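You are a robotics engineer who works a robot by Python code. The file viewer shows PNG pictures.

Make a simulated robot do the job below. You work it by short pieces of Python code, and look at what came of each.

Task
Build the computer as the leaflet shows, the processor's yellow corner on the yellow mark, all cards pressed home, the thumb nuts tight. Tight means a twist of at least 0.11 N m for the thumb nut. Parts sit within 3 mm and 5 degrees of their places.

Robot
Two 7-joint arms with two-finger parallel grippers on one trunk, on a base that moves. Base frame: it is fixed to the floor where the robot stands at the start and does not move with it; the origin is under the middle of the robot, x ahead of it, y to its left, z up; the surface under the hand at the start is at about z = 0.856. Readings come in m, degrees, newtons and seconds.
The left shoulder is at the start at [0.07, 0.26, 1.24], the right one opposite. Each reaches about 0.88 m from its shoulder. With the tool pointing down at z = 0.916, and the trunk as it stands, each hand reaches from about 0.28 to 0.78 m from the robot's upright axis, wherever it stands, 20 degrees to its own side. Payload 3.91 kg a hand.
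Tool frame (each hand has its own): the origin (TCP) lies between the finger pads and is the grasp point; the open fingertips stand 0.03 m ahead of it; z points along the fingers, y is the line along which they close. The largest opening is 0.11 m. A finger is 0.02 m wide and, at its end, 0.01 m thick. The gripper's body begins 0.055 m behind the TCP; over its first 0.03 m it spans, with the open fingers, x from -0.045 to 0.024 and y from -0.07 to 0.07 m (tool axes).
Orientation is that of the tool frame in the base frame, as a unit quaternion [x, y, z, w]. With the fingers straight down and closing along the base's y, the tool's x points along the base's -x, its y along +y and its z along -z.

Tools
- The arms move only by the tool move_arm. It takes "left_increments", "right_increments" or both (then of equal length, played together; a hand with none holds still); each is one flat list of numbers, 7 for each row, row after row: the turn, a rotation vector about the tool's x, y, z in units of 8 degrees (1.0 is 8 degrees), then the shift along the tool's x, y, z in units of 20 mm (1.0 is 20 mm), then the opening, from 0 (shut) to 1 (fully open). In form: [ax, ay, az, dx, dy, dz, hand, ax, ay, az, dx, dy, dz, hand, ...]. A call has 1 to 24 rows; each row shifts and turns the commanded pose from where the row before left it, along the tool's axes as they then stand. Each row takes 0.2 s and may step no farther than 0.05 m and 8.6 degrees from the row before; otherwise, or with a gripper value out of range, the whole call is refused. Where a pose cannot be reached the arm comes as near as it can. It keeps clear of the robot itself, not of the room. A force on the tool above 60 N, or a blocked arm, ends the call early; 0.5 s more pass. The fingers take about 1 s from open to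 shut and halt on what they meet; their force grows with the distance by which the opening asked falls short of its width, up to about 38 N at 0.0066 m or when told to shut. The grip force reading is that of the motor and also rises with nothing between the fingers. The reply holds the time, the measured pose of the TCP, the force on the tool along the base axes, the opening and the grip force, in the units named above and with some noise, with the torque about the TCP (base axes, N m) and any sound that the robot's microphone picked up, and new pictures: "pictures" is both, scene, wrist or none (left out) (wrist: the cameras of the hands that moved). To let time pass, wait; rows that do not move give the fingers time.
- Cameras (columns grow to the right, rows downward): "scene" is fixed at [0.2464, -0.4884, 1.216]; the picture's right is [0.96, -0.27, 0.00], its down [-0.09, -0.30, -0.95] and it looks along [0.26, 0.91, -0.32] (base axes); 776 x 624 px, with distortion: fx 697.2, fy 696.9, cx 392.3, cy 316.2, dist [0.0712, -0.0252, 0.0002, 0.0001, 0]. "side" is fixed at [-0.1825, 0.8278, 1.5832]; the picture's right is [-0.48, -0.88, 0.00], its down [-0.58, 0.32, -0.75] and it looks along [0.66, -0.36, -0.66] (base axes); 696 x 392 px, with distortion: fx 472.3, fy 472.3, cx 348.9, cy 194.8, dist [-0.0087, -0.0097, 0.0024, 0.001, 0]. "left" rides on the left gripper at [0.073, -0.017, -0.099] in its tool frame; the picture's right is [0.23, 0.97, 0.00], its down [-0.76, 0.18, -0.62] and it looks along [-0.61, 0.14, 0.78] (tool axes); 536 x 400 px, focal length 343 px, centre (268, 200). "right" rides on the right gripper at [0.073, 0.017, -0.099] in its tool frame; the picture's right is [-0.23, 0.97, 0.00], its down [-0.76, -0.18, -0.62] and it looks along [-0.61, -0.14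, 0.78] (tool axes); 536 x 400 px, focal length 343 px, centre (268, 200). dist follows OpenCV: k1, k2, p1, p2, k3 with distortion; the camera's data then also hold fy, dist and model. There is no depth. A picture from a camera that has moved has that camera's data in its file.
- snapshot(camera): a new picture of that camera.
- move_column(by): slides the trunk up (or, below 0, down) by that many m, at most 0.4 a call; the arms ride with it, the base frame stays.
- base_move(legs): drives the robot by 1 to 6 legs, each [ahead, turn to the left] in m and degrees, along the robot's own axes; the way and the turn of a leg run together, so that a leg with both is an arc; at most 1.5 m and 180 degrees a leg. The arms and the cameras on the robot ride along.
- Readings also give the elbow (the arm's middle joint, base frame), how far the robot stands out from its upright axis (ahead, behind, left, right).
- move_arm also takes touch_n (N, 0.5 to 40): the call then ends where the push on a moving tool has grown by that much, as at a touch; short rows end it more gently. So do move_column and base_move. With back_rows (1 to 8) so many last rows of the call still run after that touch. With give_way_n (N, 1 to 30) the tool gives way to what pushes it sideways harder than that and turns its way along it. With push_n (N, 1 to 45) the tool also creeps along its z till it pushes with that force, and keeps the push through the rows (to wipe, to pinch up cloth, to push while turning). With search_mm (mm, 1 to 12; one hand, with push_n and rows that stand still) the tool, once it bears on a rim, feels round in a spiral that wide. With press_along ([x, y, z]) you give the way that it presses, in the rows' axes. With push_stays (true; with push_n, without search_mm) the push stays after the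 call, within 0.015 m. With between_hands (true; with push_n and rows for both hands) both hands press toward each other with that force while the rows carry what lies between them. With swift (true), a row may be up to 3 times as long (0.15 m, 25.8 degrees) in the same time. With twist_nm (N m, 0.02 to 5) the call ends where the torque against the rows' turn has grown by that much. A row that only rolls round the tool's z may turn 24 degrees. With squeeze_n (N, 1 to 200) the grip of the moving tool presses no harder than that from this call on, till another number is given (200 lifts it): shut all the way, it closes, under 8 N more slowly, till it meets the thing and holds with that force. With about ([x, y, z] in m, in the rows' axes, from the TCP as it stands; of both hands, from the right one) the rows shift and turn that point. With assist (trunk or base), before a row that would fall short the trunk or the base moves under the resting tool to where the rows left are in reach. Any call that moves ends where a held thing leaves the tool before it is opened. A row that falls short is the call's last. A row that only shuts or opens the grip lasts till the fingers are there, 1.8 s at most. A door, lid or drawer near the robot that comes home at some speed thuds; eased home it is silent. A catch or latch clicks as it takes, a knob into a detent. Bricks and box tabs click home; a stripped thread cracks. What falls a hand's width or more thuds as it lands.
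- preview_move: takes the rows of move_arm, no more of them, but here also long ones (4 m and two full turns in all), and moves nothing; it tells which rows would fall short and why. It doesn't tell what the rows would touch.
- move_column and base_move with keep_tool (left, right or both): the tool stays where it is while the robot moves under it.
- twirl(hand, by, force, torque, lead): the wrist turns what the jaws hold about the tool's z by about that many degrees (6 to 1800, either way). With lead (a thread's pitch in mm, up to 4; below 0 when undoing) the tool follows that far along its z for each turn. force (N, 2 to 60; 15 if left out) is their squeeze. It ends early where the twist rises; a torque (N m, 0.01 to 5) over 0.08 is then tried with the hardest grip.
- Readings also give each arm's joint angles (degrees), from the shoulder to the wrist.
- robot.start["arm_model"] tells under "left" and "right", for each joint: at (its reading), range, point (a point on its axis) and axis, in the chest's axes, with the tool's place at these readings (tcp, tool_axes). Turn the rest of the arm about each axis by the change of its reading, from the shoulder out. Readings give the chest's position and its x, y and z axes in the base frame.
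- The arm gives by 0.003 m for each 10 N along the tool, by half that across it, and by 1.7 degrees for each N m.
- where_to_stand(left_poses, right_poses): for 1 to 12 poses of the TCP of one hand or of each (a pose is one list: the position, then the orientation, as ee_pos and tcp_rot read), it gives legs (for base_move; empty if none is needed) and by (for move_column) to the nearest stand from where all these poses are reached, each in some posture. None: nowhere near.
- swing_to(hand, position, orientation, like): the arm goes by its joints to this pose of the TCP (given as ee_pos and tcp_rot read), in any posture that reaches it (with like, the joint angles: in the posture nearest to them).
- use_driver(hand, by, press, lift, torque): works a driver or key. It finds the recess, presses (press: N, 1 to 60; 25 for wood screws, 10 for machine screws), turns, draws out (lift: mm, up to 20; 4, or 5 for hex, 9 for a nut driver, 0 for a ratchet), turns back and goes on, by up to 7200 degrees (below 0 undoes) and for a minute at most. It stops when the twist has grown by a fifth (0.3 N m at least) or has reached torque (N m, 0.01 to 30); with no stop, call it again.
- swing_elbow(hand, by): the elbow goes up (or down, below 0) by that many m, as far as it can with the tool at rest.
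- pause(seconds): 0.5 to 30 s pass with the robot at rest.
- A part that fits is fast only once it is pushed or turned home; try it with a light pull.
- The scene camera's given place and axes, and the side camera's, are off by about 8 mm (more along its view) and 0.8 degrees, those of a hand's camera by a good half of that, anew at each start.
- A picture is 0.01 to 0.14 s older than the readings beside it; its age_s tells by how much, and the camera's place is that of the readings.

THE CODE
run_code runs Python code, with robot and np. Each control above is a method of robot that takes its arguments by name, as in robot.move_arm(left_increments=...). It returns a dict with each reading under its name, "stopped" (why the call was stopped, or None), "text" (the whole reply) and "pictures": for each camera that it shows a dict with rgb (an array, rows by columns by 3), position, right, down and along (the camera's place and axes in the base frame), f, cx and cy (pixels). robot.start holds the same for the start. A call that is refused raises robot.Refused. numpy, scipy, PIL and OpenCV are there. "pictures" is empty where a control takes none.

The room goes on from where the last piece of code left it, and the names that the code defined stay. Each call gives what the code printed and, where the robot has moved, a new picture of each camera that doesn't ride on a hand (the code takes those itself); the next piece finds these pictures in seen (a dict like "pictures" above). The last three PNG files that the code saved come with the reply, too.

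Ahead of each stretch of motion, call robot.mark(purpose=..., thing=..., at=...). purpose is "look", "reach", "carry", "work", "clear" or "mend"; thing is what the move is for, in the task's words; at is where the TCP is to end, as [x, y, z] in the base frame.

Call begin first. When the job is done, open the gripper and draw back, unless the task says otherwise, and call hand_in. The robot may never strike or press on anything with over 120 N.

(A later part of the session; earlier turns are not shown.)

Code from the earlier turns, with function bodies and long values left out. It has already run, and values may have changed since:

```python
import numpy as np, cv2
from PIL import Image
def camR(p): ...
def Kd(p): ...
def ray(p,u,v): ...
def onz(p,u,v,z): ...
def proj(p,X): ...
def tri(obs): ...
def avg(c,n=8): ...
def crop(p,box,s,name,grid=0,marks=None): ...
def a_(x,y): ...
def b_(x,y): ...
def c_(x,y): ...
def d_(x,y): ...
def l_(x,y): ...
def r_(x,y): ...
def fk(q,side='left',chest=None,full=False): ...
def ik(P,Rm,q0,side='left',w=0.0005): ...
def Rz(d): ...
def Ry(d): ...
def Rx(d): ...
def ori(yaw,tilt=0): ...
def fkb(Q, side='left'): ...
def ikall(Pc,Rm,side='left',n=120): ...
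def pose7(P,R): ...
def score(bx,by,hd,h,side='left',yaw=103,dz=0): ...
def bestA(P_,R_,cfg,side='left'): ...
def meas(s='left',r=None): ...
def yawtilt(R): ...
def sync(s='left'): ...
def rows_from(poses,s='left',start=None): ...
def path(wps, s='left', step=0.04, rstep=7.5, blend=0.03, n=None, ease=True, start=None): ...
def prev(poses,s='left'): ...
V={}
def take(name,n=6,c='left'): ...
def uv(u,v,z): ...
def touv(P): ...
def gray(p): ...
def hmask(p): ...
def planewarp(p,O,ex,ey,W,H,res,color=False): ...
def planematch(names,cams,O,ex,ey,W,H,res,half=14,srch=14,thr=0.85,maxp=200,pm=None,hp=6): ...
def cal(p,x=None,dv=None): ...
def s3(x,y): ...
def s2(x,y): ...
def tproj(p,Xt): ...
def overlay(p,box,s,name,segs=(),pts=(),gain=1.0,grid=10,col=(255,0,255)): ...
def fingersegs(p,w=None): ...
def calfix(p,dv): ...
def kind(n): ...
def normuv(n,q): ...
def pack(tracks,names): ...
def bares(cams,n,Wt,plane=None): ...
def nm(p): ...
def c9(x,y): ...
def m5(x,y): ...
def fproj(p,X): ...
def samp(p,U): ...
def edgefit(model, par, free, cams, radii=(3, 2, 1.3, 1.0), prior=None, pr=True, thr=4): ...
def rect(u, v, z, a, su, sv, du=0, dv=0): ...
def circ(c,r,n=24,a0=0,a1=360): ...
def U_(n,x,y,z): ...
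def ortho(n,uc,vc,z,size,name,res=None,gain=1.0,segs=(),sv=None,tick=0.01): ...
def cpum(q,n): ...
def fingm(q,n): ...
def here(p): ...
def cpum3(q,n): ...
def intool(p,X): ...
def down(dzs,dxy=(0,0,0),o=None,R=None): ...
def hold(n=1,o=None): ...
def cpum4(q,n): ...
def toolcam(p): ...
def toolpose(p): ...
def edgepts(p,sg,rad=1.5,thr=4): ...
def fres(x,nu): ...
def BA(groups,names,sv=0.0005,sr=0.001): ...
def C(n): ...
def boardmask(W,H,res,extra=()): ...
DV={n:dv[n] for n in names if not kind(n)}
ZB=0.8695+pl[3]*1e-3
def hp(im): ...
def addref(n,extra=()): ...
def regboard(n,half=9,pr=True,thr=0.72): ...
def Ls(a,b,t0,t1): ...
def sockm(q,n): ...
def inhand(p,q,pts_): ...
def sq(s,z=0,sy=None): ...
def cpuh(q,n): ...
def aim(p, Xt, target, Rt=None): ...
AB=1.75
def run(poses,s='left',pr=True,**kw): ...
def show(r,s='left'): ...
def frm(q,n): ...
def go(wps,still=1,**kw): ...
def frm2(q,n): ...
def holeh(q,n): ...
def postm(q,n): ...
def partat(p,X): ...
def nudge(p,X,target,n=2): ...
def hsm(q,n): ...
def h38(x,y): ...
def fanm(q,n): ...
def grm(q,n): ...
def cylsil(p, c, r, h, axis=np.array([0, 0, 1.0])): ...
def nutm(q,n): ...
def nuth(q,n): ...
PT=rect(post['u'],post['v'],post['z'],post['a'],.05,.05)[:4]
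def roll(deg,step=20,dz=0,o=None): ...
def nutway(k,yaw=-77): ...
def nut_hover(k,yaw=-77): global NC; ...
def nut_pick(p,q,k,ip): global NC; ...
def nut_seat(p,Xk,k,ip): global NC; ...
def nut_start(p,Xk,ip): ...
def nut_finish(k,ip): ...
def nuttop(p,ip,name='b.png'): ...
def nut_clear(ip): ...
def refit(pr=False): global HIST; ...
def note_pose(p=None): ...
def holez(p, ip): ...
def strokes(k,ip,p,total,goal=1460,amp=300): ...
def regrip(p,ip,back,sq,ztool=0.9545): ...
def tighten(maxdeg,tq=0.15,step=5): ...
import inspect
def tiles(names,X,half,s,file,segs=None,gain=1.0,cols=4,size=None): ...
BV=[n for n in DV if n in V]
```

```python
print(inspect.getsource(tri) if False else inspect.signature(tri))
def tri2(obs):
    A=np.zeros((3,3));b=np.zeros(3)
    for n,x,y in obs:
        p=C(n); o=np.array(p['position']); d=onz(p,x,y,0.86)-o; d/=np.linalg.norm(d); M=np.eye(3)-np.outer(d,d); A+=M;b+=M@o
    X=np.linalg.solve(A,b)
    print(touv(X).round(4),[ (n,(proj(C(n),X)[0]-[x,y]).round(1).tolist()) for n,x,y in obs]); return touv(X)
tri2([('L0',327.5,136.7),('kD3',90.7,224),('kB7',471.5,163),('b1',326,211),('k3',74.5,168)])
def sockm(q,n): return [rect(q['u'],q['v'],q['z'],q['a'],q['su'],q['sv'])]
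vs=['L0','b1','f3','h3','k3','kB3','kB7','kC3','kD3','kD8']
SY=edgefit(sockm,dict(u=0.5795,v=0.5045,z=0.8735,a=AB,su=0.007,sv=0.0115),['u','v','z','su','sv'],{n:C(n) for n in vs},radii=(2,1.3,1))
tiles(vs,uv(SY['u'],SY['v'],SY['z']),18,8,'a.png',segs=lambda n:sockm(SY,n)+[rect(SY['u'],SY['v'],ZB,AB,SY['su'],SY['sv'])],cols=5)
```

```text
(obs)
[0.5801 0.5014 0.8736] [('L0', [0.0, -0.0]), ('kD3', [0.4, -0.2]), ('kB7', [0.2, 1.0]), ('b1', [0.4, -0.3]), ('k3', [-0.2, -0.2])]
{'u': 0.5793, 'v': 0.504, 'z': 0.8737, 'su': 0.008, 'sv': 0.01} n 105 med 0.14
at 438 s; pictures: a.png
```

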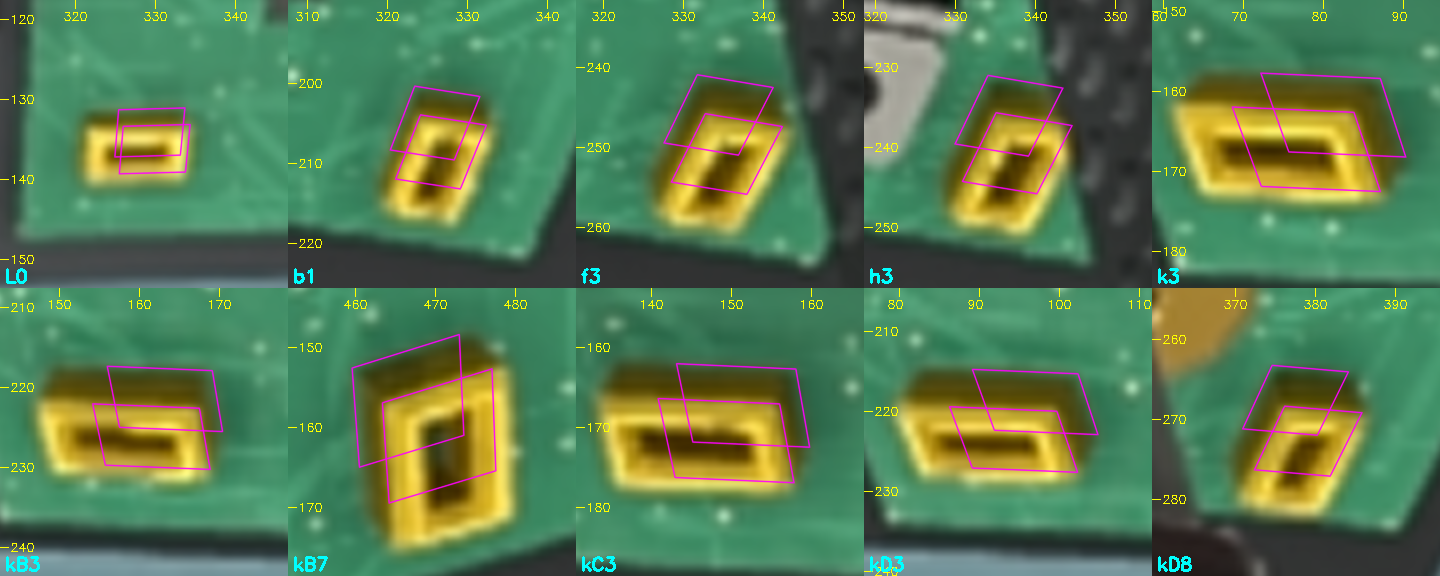

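```python
SY=edgefit(sockm,dict(u=0.5799,v=0.5016,z=0.8736,a=AB,su=0.009,sv=0.015),['u','v','z','su','sv'],{n:C(n) for n in vs},radii=(2,1.3,1))
SYi=edgefit(sockm,dict(SY,z=SY['z']-0.001,su=0.003,sv=0.009),['u','v','z','su','sv'],{n:C(n) for n in vs},radii=(1.3,1))
tiles(vs,uv(SY['u'],SY['v'],SY['z']),18,8,'a.png',segs=lambda n:sockm(SY,n)+sockm(SYi,n)+[rect(SY['u'],SY['v'],ZB,AB,SY['su'],SY['sv'])],cols=5)
MV=['scene','scene_s8','R0','high','m1','m2','h1','n1','g1','g2','k1','kB1','kC1','kD1','kB2','kC2','kD2','f1','h2','n2']
tiles(MV,uv(0.562,-0.038,0.866),24,6,'b.png',cols=5,gain=1.3,size=0.04)
crop(V['leaf0'],[245,95,350,210],9,'c.png')
```

```text
{'u': 0.5799, 'v': 0.5014, 'z': 0.8738, 'su': 0.0092, 'sv': 0.0152} n 192 med 0.13
{'u': 0.5796, 'v': 0.5016, 'z': 0.8742, 'su': 0.0032, 'sv': 0.0093} n 96 med 0.15
at 438 s; pictures: a.png, b.png, c.png
```

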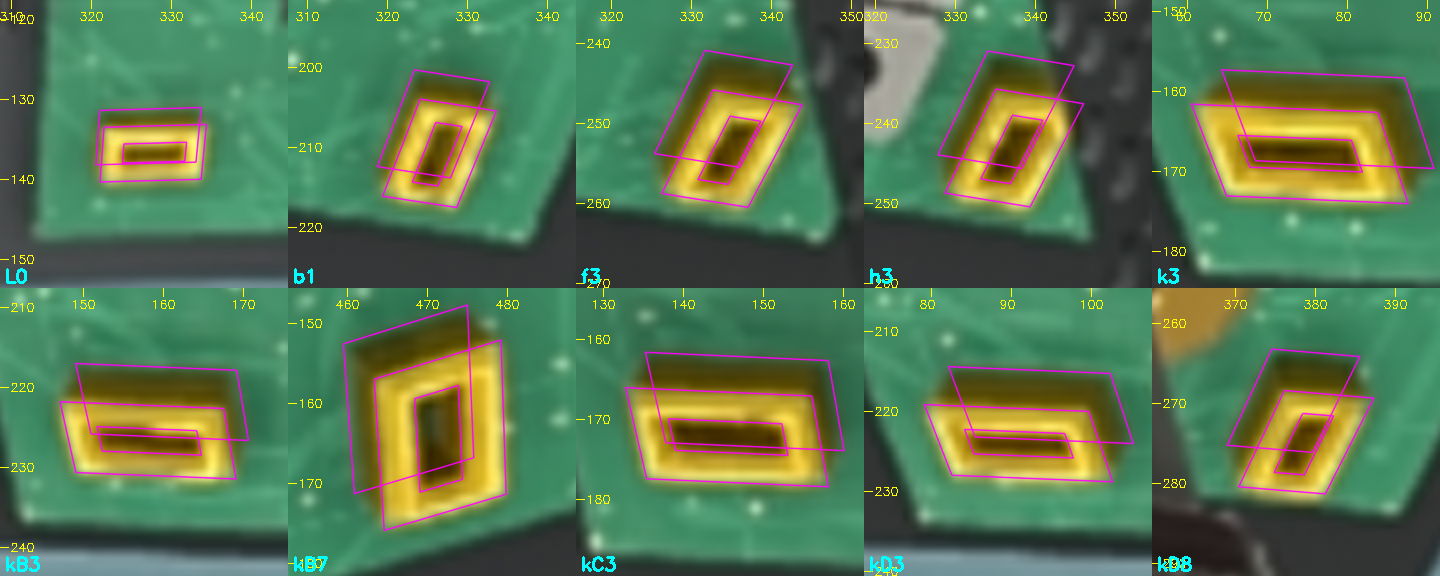

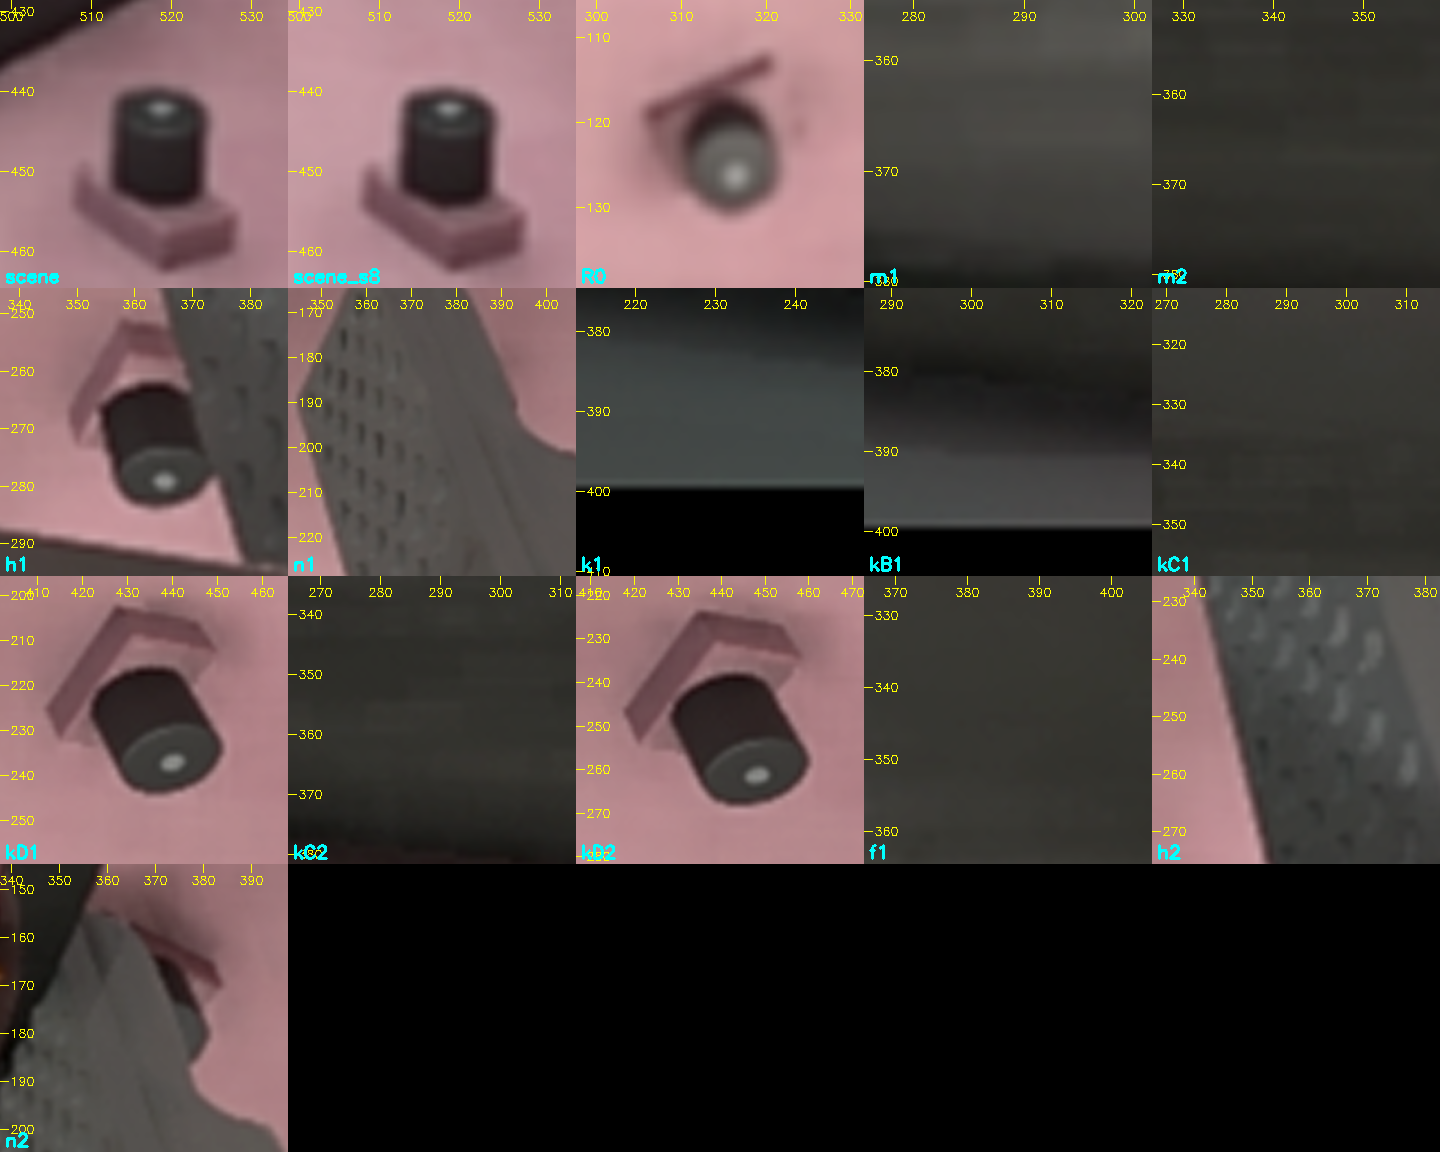

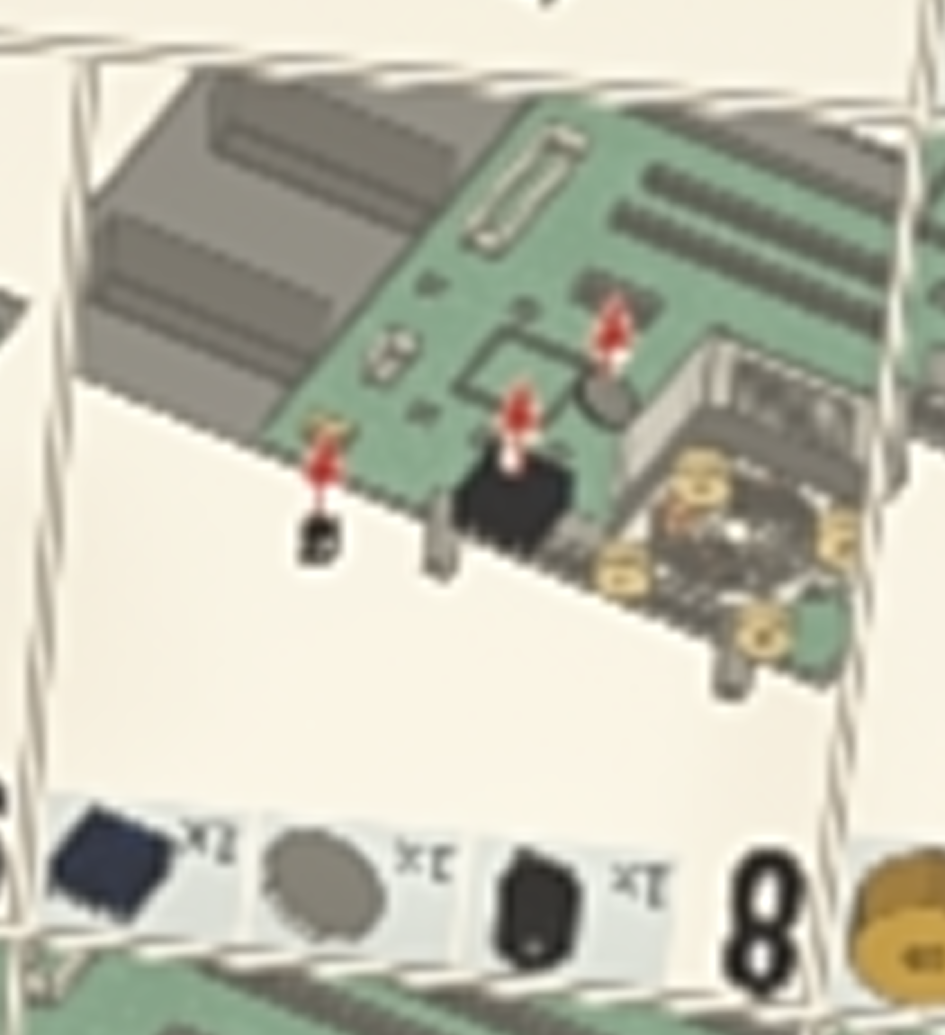

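```python
vs2=['L0','b1','b2','b6','f3','h3','g3','g6','k3','kB3','kB7','kC3','kD3','kD8','k8','kB8','kC8','kC72','kD71','k7']
tiles(vs2,uv(0.476,0.543,0.876),24,6,'a.png',cols=5,gain=1.6,size=0.05)
tiles(vs2,uv(0.525,0.541,0.870),24,6,'b.png',cols=5,gain=1.6,size=0.055)
```

```text
at 438 s; pictures: a.png, b.png
```

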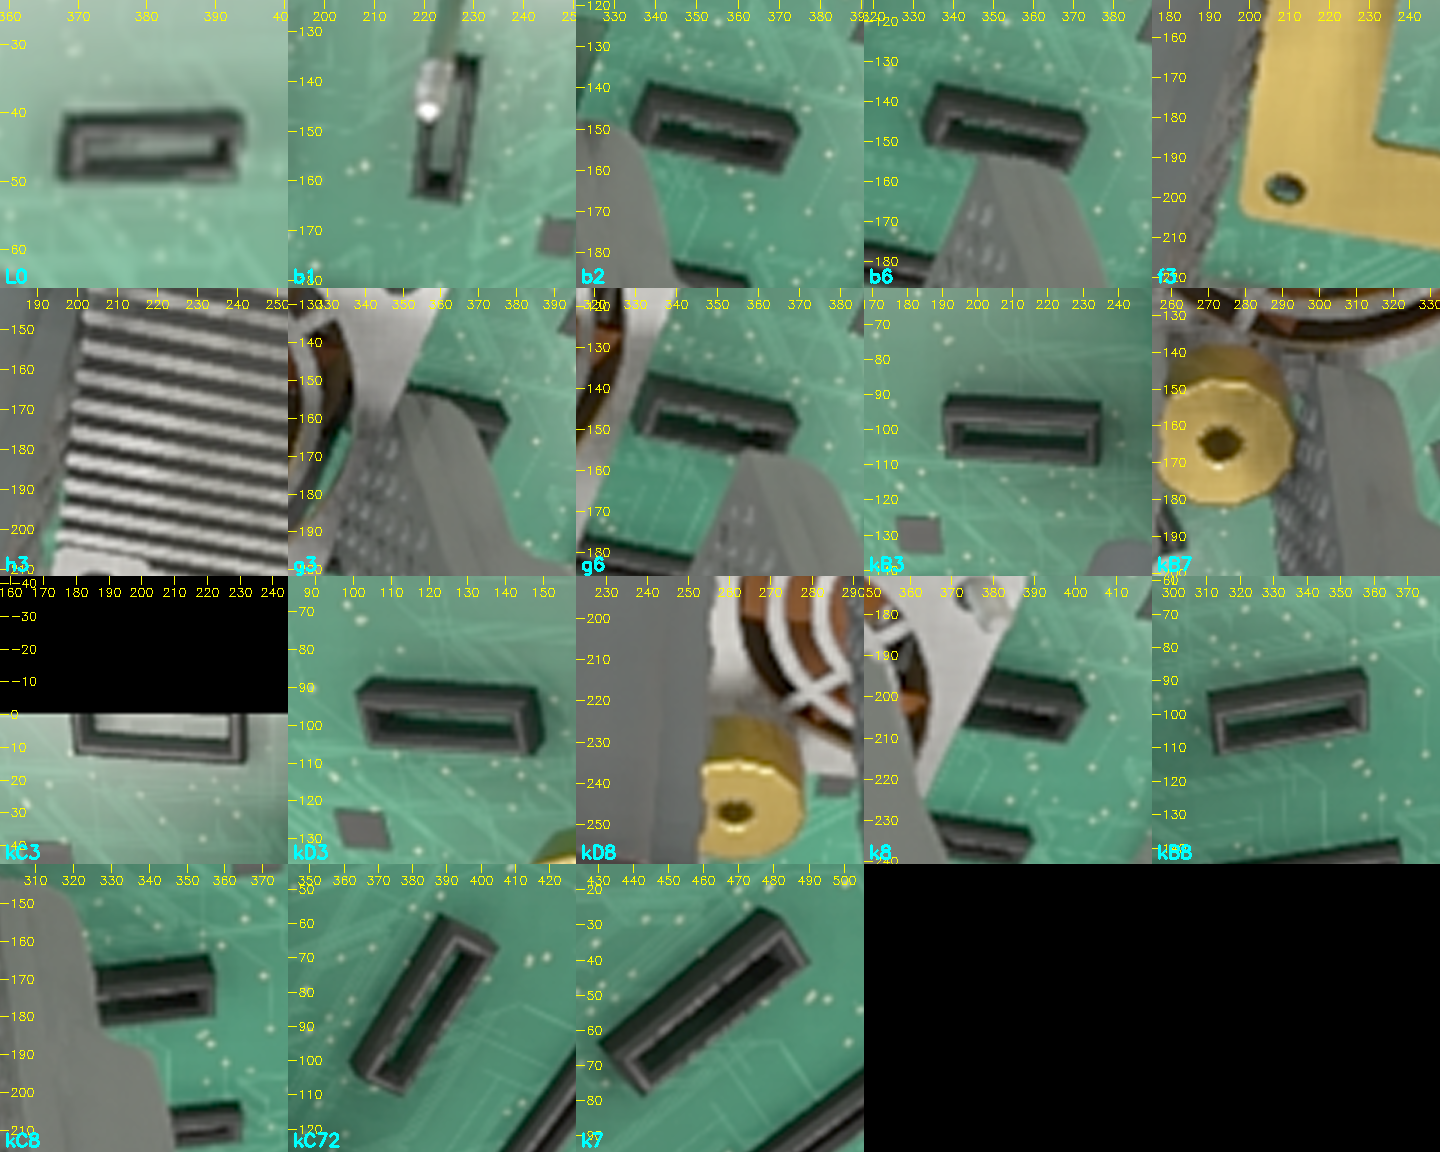

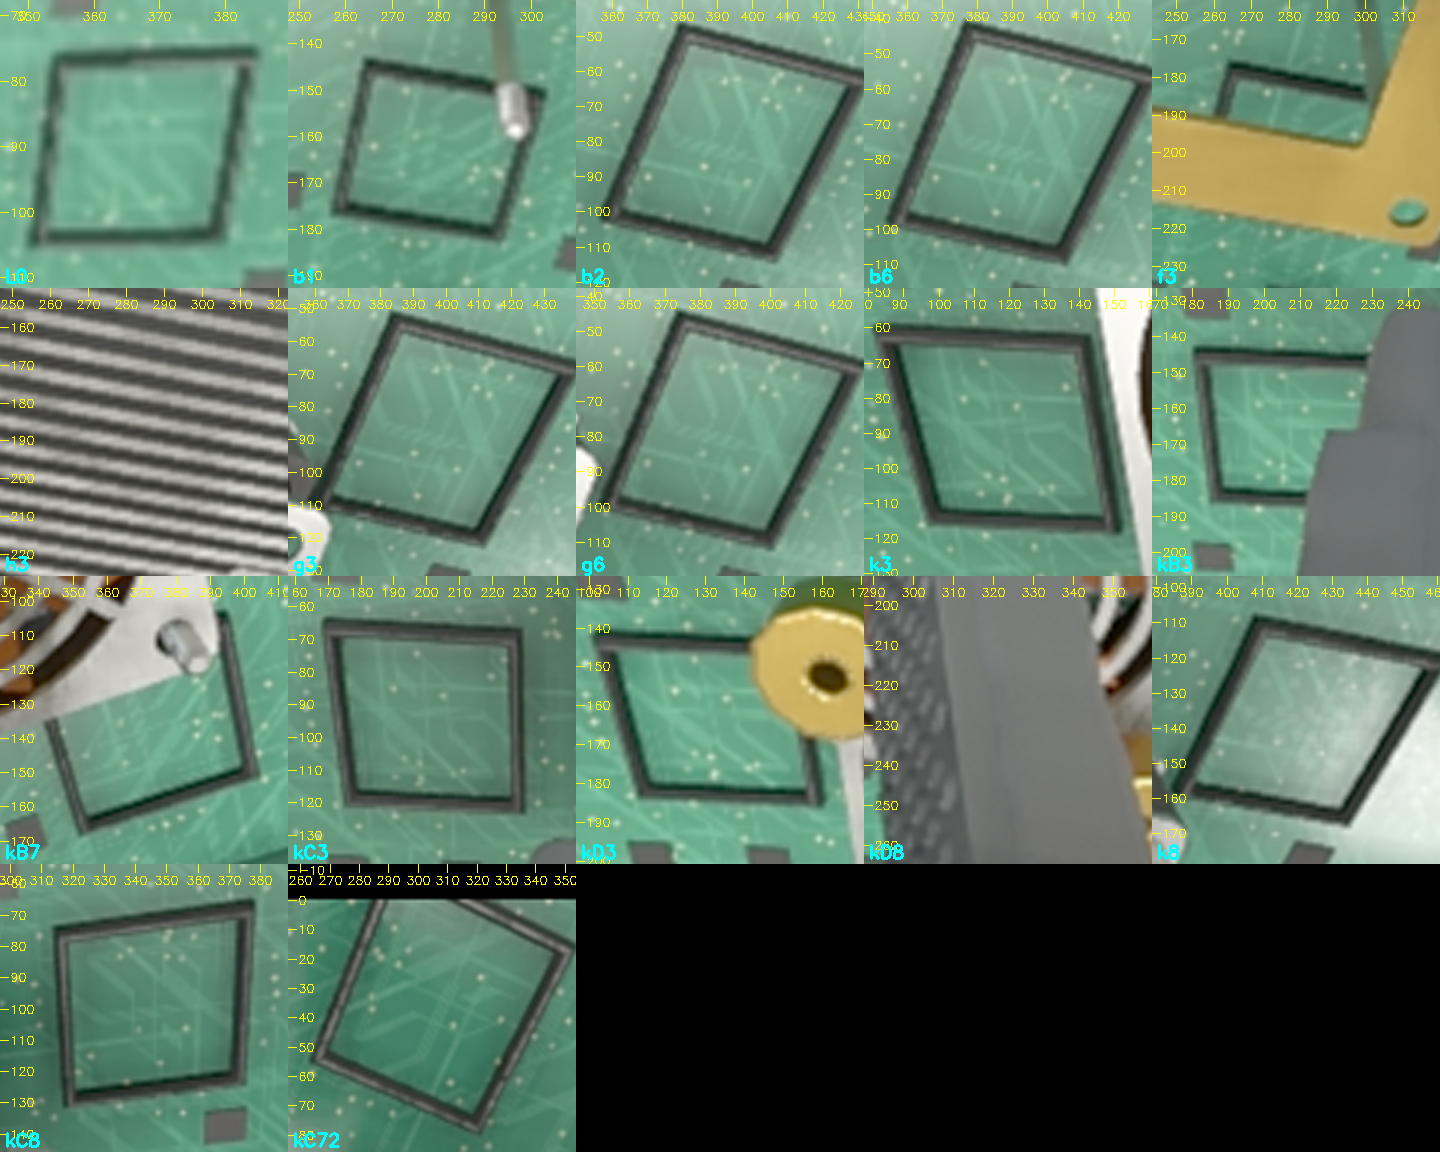

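```python
CAMS={}
def cam(n):
    return C(n)
_cp={}
def cpos(n):
    return np.array(C(n)['position'])
def boxe(u,v,z0,z1,a,su,sv,o,mode='sil',du=0,dv=0):
    B=rect(u,v,z0,a,su,sv,du,dv); T_=rect(u,v,z1,a,su,sv,du,dv); c=(B[:4].mean(0)+T_[:4].mean(0))/2
    fr=[]
    for i in range(4):
        m=(B[i]+B[i+1]+T_[i]+T_[i+1])/4; fr.append((m-c)@(o-m)>0)
    out=[]
    for i in range(4):
        if fr[i]: out.append([B[i],B[i+1]])
        if not fr[i] or mode=='all': out.append([T_[i],T_[i+1]])
        if fr[i]!=fr[i-1] or (mode=='all' and fr[i]): out.append([B[i],T_[i]])
    return out
def mkbox(cams,mode='sil',q0=None):
    O={n:np.array(p['position']) for n,p in cams.items()}
    # visibility is fixed from the start values, so that the list of edges stays the same
    def vis(q,n):
        B=rect(q['u'],q['v'],q['z0'],q['a'],q['su'],q['sv']); c=B[:4].mean(0)
        return [((B[i]+B[i+1])/2-c)@(O[n]-(B[i]+B[i+1])/2)>0 for i in range(4)]
    FR={n:vis(q0,n) for n in cams}
    def m(q,n):
        fr=FR[n]; B=rect(q['u'],q['v'],q['z0'],q['a'],q['su'],q['sv']); T_=rect(q['u'],q['v'],q['z'],q['a'],q['su'],q['sv']); out=[]
        for i in range(4):
            if fr[i] and mode!='top': out.append([B[i],B[i+1]])
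            if not fr[i] or mode in('all','top'): out.append([T_[i],T_[i+1]])
            if mode!='top' and (fr[i]!=fr[i-1] or (mode=='all' and fr[i])): out.append([B[i],T_[i]])
        return out
    return m
def fitbox(names,q0,free,mode='sil',radii=(3,2,1.3,1),file=None,size=0.05,gain=1.6,cols=5,thr=4,half=24,s=6):
    cams={n:C(n) for n in names}; m=mkbox(cams,mode,q0); q=edgefit(m,q0,free,cams,radii=radii,thr=thr)
    if file: tiles(names,uv(q['u'],q['v'],(q['z']+q['z0'])/2),half,s,file,segs=lambda n:m(q,n),cols=cols,gain=gain,size=size)
    return q
SB=fitbox(['L0','b1','b2','b6','g6','kB3','kD3','kB8','kC72','k7'],dict(u=0.476,v=0.544,z0=ZB,z=0.875,a=AB,su=0.009,sv=0.027),['u','v','z','su','sv'],file='a.png')
SC=fitbox(['L0','b1','b2','b6','g6','k3','kC3','k8','kC8','kC72'],dict(u=0.525,v=0.541,z0=ZB,z=0.870,a=AB,su=0.033,sv=0.033),['u','v','z','su','sv'],file='b.png',size=0.06)
```

```text
{'u': 0.4768, 'v': 0.5443, 'z': 0.8749, 'su': 0.0087, 'sv': 0.0256} n 472 med 0.13
{'u': 0.5246, 'v': 0.5411, 'z': 0.8697, 'su': 0.0339, 'sv': 0.0306} n 931 med 0.17
at 438 s; pictures: a.png, b.png
```

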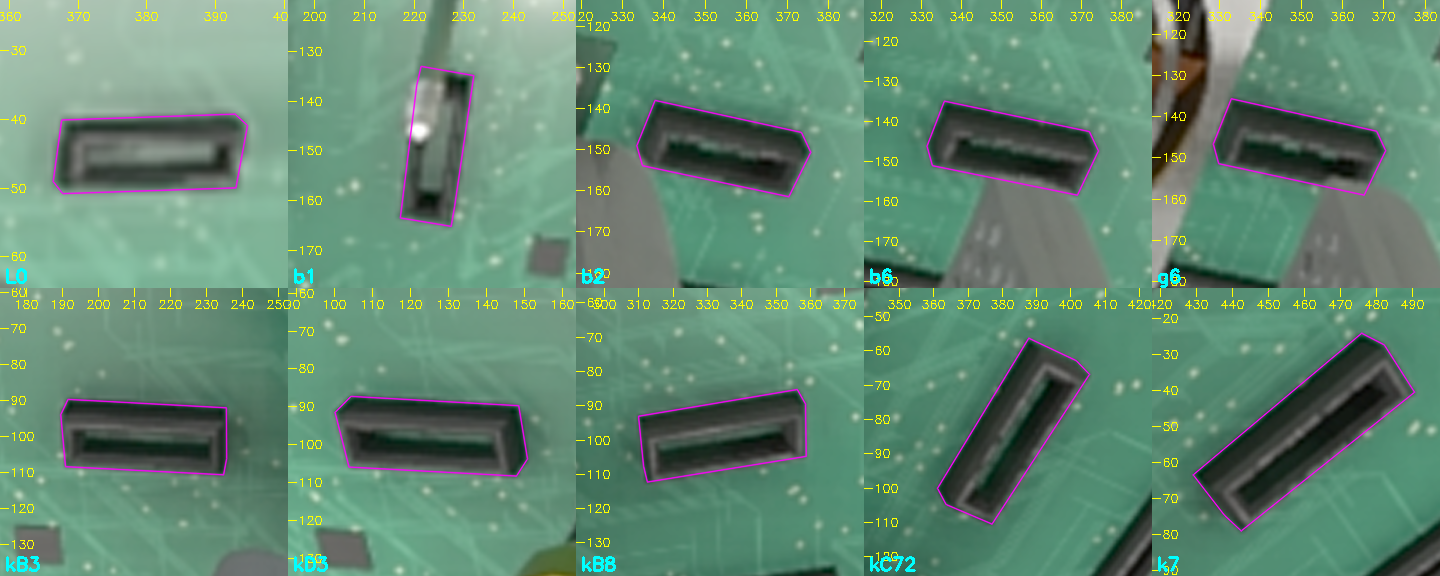

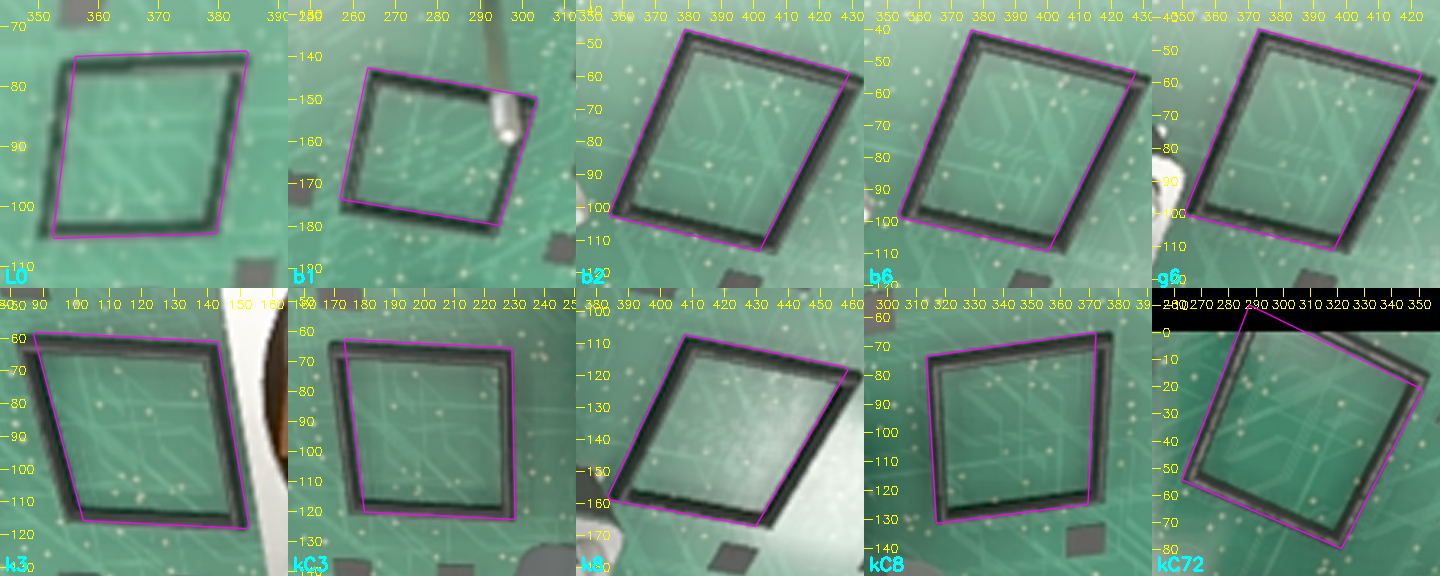

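```python
vc=['L0','b1','b2','b6','g6','k3','kC3','k8','kC8','kC72']
SC=fitbox(vc,dict(u=0.5247,v=0.5396,z0=ZB,z=0.870,a=AB,su=0.034,sv=0.034),['u','v','z','su','sv'],file='a.png',size=0.06,radii=(1.5,1))
SCi=edgefit(sockm,dict(SC,z=ZB+0.0005,su=0.029,sv=0.029),['u','v','z','su','sv'],{n:C(n) for n in vc},radii=(1.5,1))
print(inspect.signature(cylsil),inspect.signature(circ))
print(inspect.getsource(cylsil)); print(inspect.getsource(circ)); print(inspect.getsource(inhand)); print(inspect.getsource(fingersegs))
tri2([('kD1',439.8,237.3),('kD2',447.7,261),('h1',365,279),('R0',316.3,126.3),('scene_s8',518.5,442)])
```

```text
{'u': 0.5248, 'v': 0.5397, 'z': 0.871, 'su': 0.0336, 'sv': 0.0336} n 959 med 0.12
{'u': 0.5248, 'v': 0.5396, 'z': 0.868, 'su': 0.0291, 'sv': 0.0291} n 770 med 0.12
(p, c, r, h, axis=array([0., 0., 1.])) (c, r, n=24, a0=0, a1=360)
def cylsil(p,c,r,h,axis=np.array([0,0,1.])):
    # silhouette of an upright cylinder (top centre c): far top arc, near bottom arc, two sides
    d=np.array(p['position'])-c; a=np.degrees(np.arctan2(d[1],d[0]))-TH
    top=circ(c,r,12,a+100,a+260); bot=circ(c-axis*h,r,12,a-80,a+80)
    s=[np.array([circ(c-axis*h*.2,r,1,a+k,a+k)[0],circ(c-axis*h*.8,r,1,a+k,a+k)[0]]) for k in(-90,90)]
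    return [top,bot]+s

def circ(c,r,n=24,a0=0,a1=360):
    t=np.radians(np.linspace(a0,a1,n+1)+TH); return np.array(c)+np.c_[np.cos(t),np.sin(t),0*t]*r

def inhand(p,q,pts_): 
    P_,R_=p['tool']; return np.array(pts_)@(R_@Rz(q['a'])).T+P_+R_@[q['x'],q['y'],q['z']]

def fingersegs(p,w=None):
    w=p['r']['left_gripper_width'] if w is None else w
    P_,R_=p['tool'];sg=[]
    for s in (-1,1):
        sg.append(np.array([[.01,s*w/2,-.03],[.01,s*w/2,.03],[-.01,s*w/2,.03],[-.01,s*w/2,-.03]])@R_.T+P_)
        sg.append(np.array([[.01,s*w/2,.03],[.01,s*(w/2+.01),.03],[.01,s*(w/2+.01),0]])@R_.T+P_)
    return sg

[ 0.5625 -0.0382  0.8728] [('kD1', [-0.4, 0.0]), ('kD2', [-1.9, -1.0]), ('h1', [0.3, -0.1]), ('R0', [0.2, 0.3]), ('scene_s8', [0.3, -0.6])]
at 438 s; pictures: a.png
```

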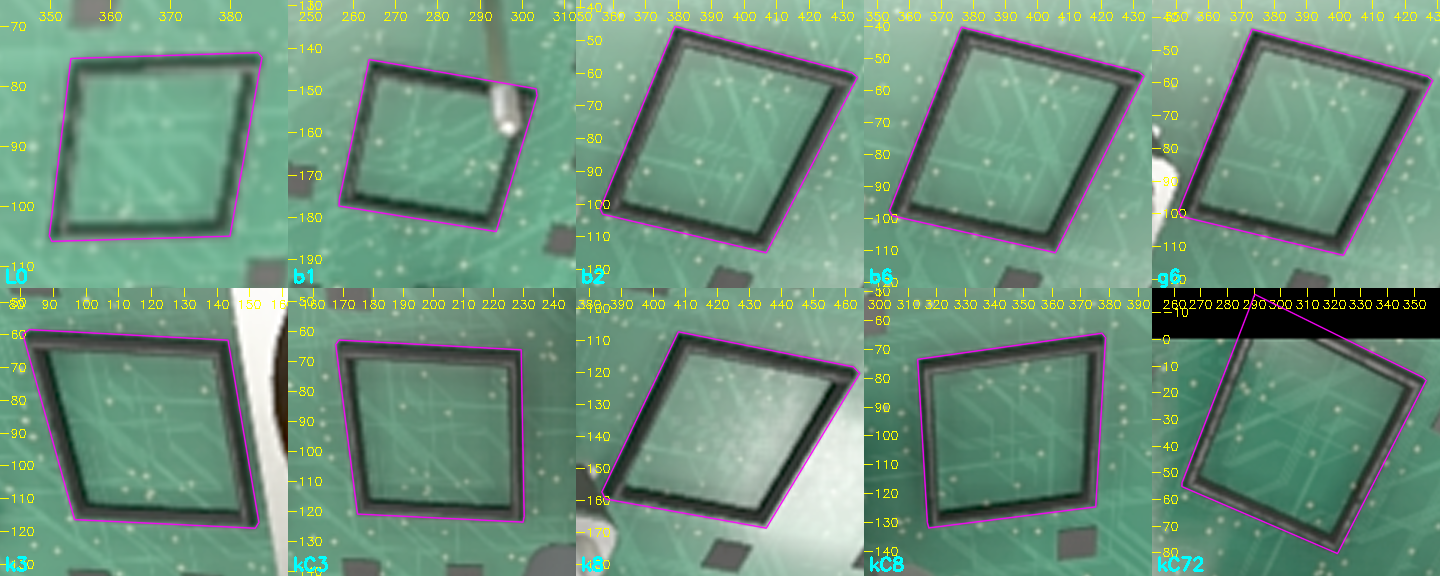

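```python
def buzm(cams):
    def m(q,n): 
        return cylsil(cams[n],uv(q['u'],q['v'],q['z']),q['r'],q['h'])
    return m
vb=['kD1','kD2','h1','R0','scene_s8']
res={}
for n in vb:
    cams={n:C(n)}
    res[n]=edgefit(buzm(cams),dict(u=0.5625,v=-0.0382,z=0.8722,r=0.006,h=0.0095),['u','v','r','h'],cams,radii=(3,2,1.3))
tiles(vb,uv(0.562,-0.038,0.866),24,9,'a.png',cols=3,gain=1.3,size=0.035,segs=lambda n:buzm({n:C(n)})(res[n],n))
for n in ['kD1','kD2','scene_s8']:
    q=fitbox([n],dict(u=res[n]['u'],v=res[n]['v'],z0=0.856,z=0.8612,a=0,su=0.0105,sv=0.017),['u','v','z','su','sv','a'],mode='all',file='b.png' if n=='kD1' else ('c.png' if n=='scene_s8' else None),size=0.035,cols=1,half=40,s=8,gain=1.0)
```

```text
{'u': 0.5627, 'v': -0.038, 'r': 0.006, 'h': 0.0104} n 32 med 0.05
{'u': 0.5643, 'v': -0.039, 'r': 0.006, 'h': 0.0106} n 33 med 0.07
{'u': 0.5625, 'v': -0.0387, 'r': 0.0058, 'h': 0.0107} n 34 med 0.05
{'u': 0.5618, 'v': -0.0382, 'r': 0.0059, 'h': 0.0088} n 30 med 0.07
{'u': 0.5618, 'v': -0.0389, 'r': 0.0058, 'h': 0.0106} n 32 med 0.07
{'u': 0.562, 'v': -0.0374, 'z': 0.8617, 'su': 0.0116, 'sv': 0.0184, 'a': -0.49} n 63 med 0.07
{'u': 0.5634, 'v': -0.0382, 'z': 0.8618, 'su': 0.0119, 'sv': 0.0187, 'a': -0.01} n 64 med 0.08
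{'u': 0.5604, 'v': -0.0404, 'z': 0.863, 'su': 0.0113, 'sv': 0.0181, 'a': 1.67} n 28 med 0.09
at 438 s; pictures: a.png, b.png, c.png
```

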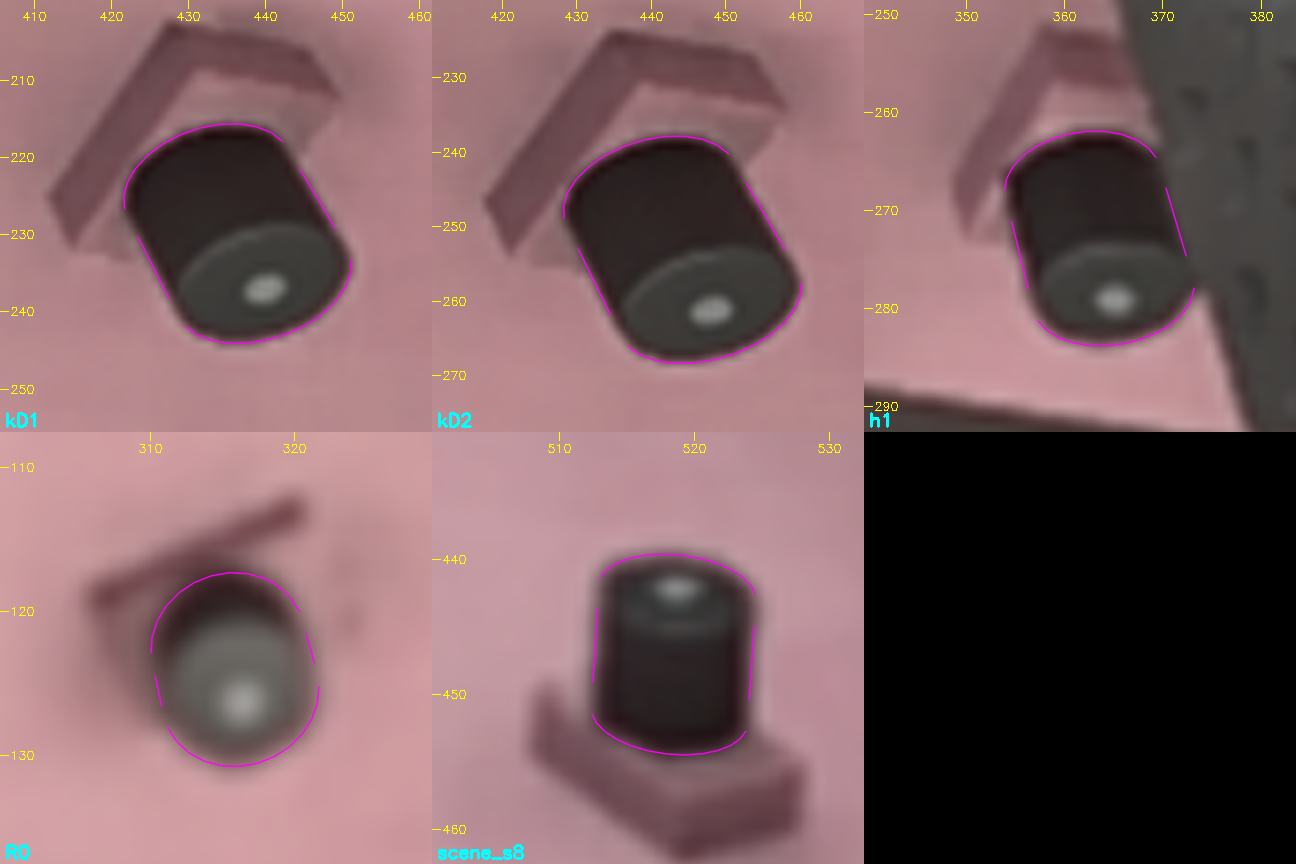

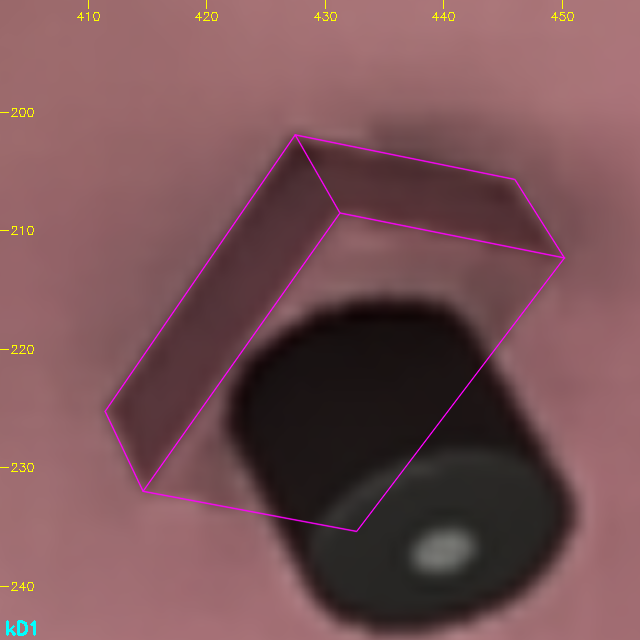

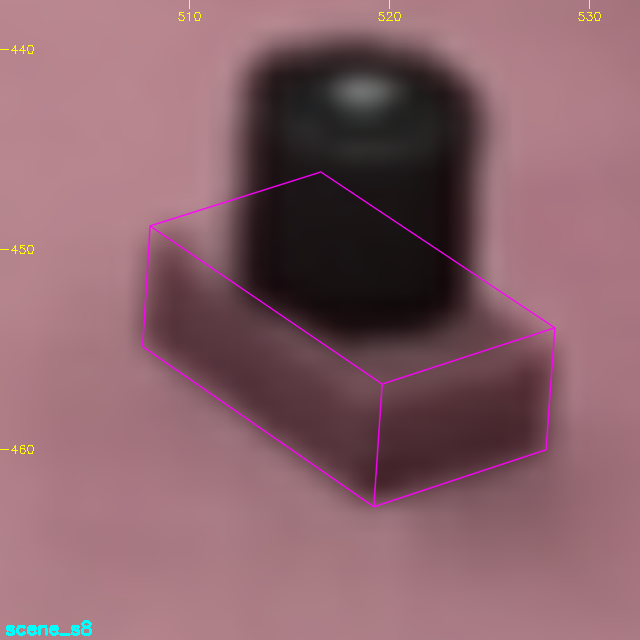

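```python
robot.mark(purpose="clear",thing="thumb nut",at=(PT[3]+[0,0,0.056]).tolist())
run(hold(1,0.24))
nut_clear(3); HIST=[]; note_pose()
BZ=np.array([0.5627,-0.0383,0.8728])
wps=[(uv(0.49,0.56,0.99),ori(-77),0.27),(uv(0.50,0.35,0.99),ori(-77),0.27),(uv(BZ[0],BZ[1],0.965),ori(-77),0.27),(uv(BZ[0],BZ[1],0.915),ori(-77),0.27)]
prev(path(wps,step=0.045,blend=0.06))
```

```text
t=438.8 uv=[0.4731 0.629  0.955 ] ypr=[-83.51, 0.02, -0.32] dP=[ 0.2  0.1 -0.3] F=[0.0, 0.3, -0.6] T=[0.03, -0.01, 0.01] w=0.0272 g=0.0 q=[20.3, 99.2, -68.6, 83.3, -43.1, 13.6, 4.6]
t=439.7 uv=[0.4723 0.6276 0.9836] ypr=[-83.51, 0.02, -0.32] dP=[-0.6 -1.2  0.3] F=[0.3, 0.1, 0.5] T=[-0.01, 0.03, -0.02] w=0.0302 g=0.1 q=[20.6, 101.6, -67.4, 85.2, -44.6, 14.2, 4.9]
refit [-0.6 -1.2  0.3] [-0.02  0.32 -0.  ]
every row is in reach
at 440 s; pictures: scene, side
```

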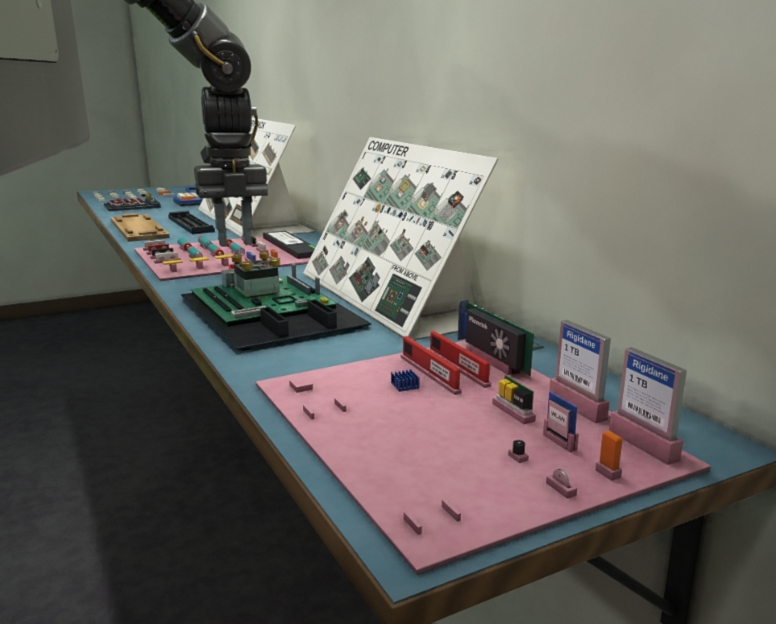

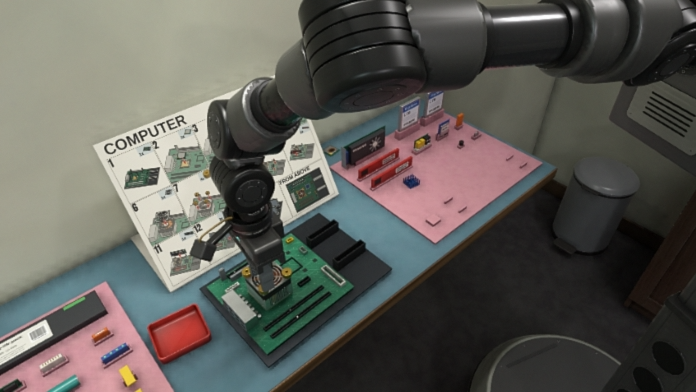

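```python
robot.mark(purpose="reach",thing="buzzer",at=uv(BZ[0],BZ[1],0.895).tolist())
wps=[(uv(0.50,0.35,0.99),ori(-77),0.27),(uv(BZ[0],BZ[1],0.965),ori(-77),0.27),(uv(BZ[0],BZ[1],0.915),ori(-77),0.27)]
go(wps)
p=take('z1'); here(p); note_pose(p)
cams={'z1':C('z1')}
q=edgefit(buzm(cams),dict(u=BZ[0],v=BZ[1],z=0.8728,r=0.006,h=0.0105),['u','v','r'],cams,radii=(5,3,2,1.3))
print(intool(cams['z1'],uv(q['u'],q['v'],q['z'])))
overlay(cams['z1'],[0,0,536,400],2.4,'a.png',buzm(cams)(q,'z1'),grid=50)
```

```text
t=443.9 uv=[ 0.5656 -0.0369  0.9162] ypr=[-76.93, 0.05, 0.25] dP=[2.9 1.4 1.2] F=[-0.3, 0.6, 0.8] T=[0.0, 0.01, 0.02] w=0.0302 g=0.0 q=[78.4, 16.9, -109.0, 84.6, -66.7, -9.3, 86.9]
tool uv [ 0.5653 -0.0376  0.9162] [-7.683e+01  6.000e-02  2.900e-01] err vs cmd (uv mm) [2.6 0.7 1.2]
refit [2.3 0.4 0.9] [-0.   -0.17  0.16]
{'u': 0.5626, 'v': -0.038, 'r': 0.0061} n 33 med 0.06
[-0.41 -2.85 43.39]
at 444 s; pictures: scene, side, a.png
```

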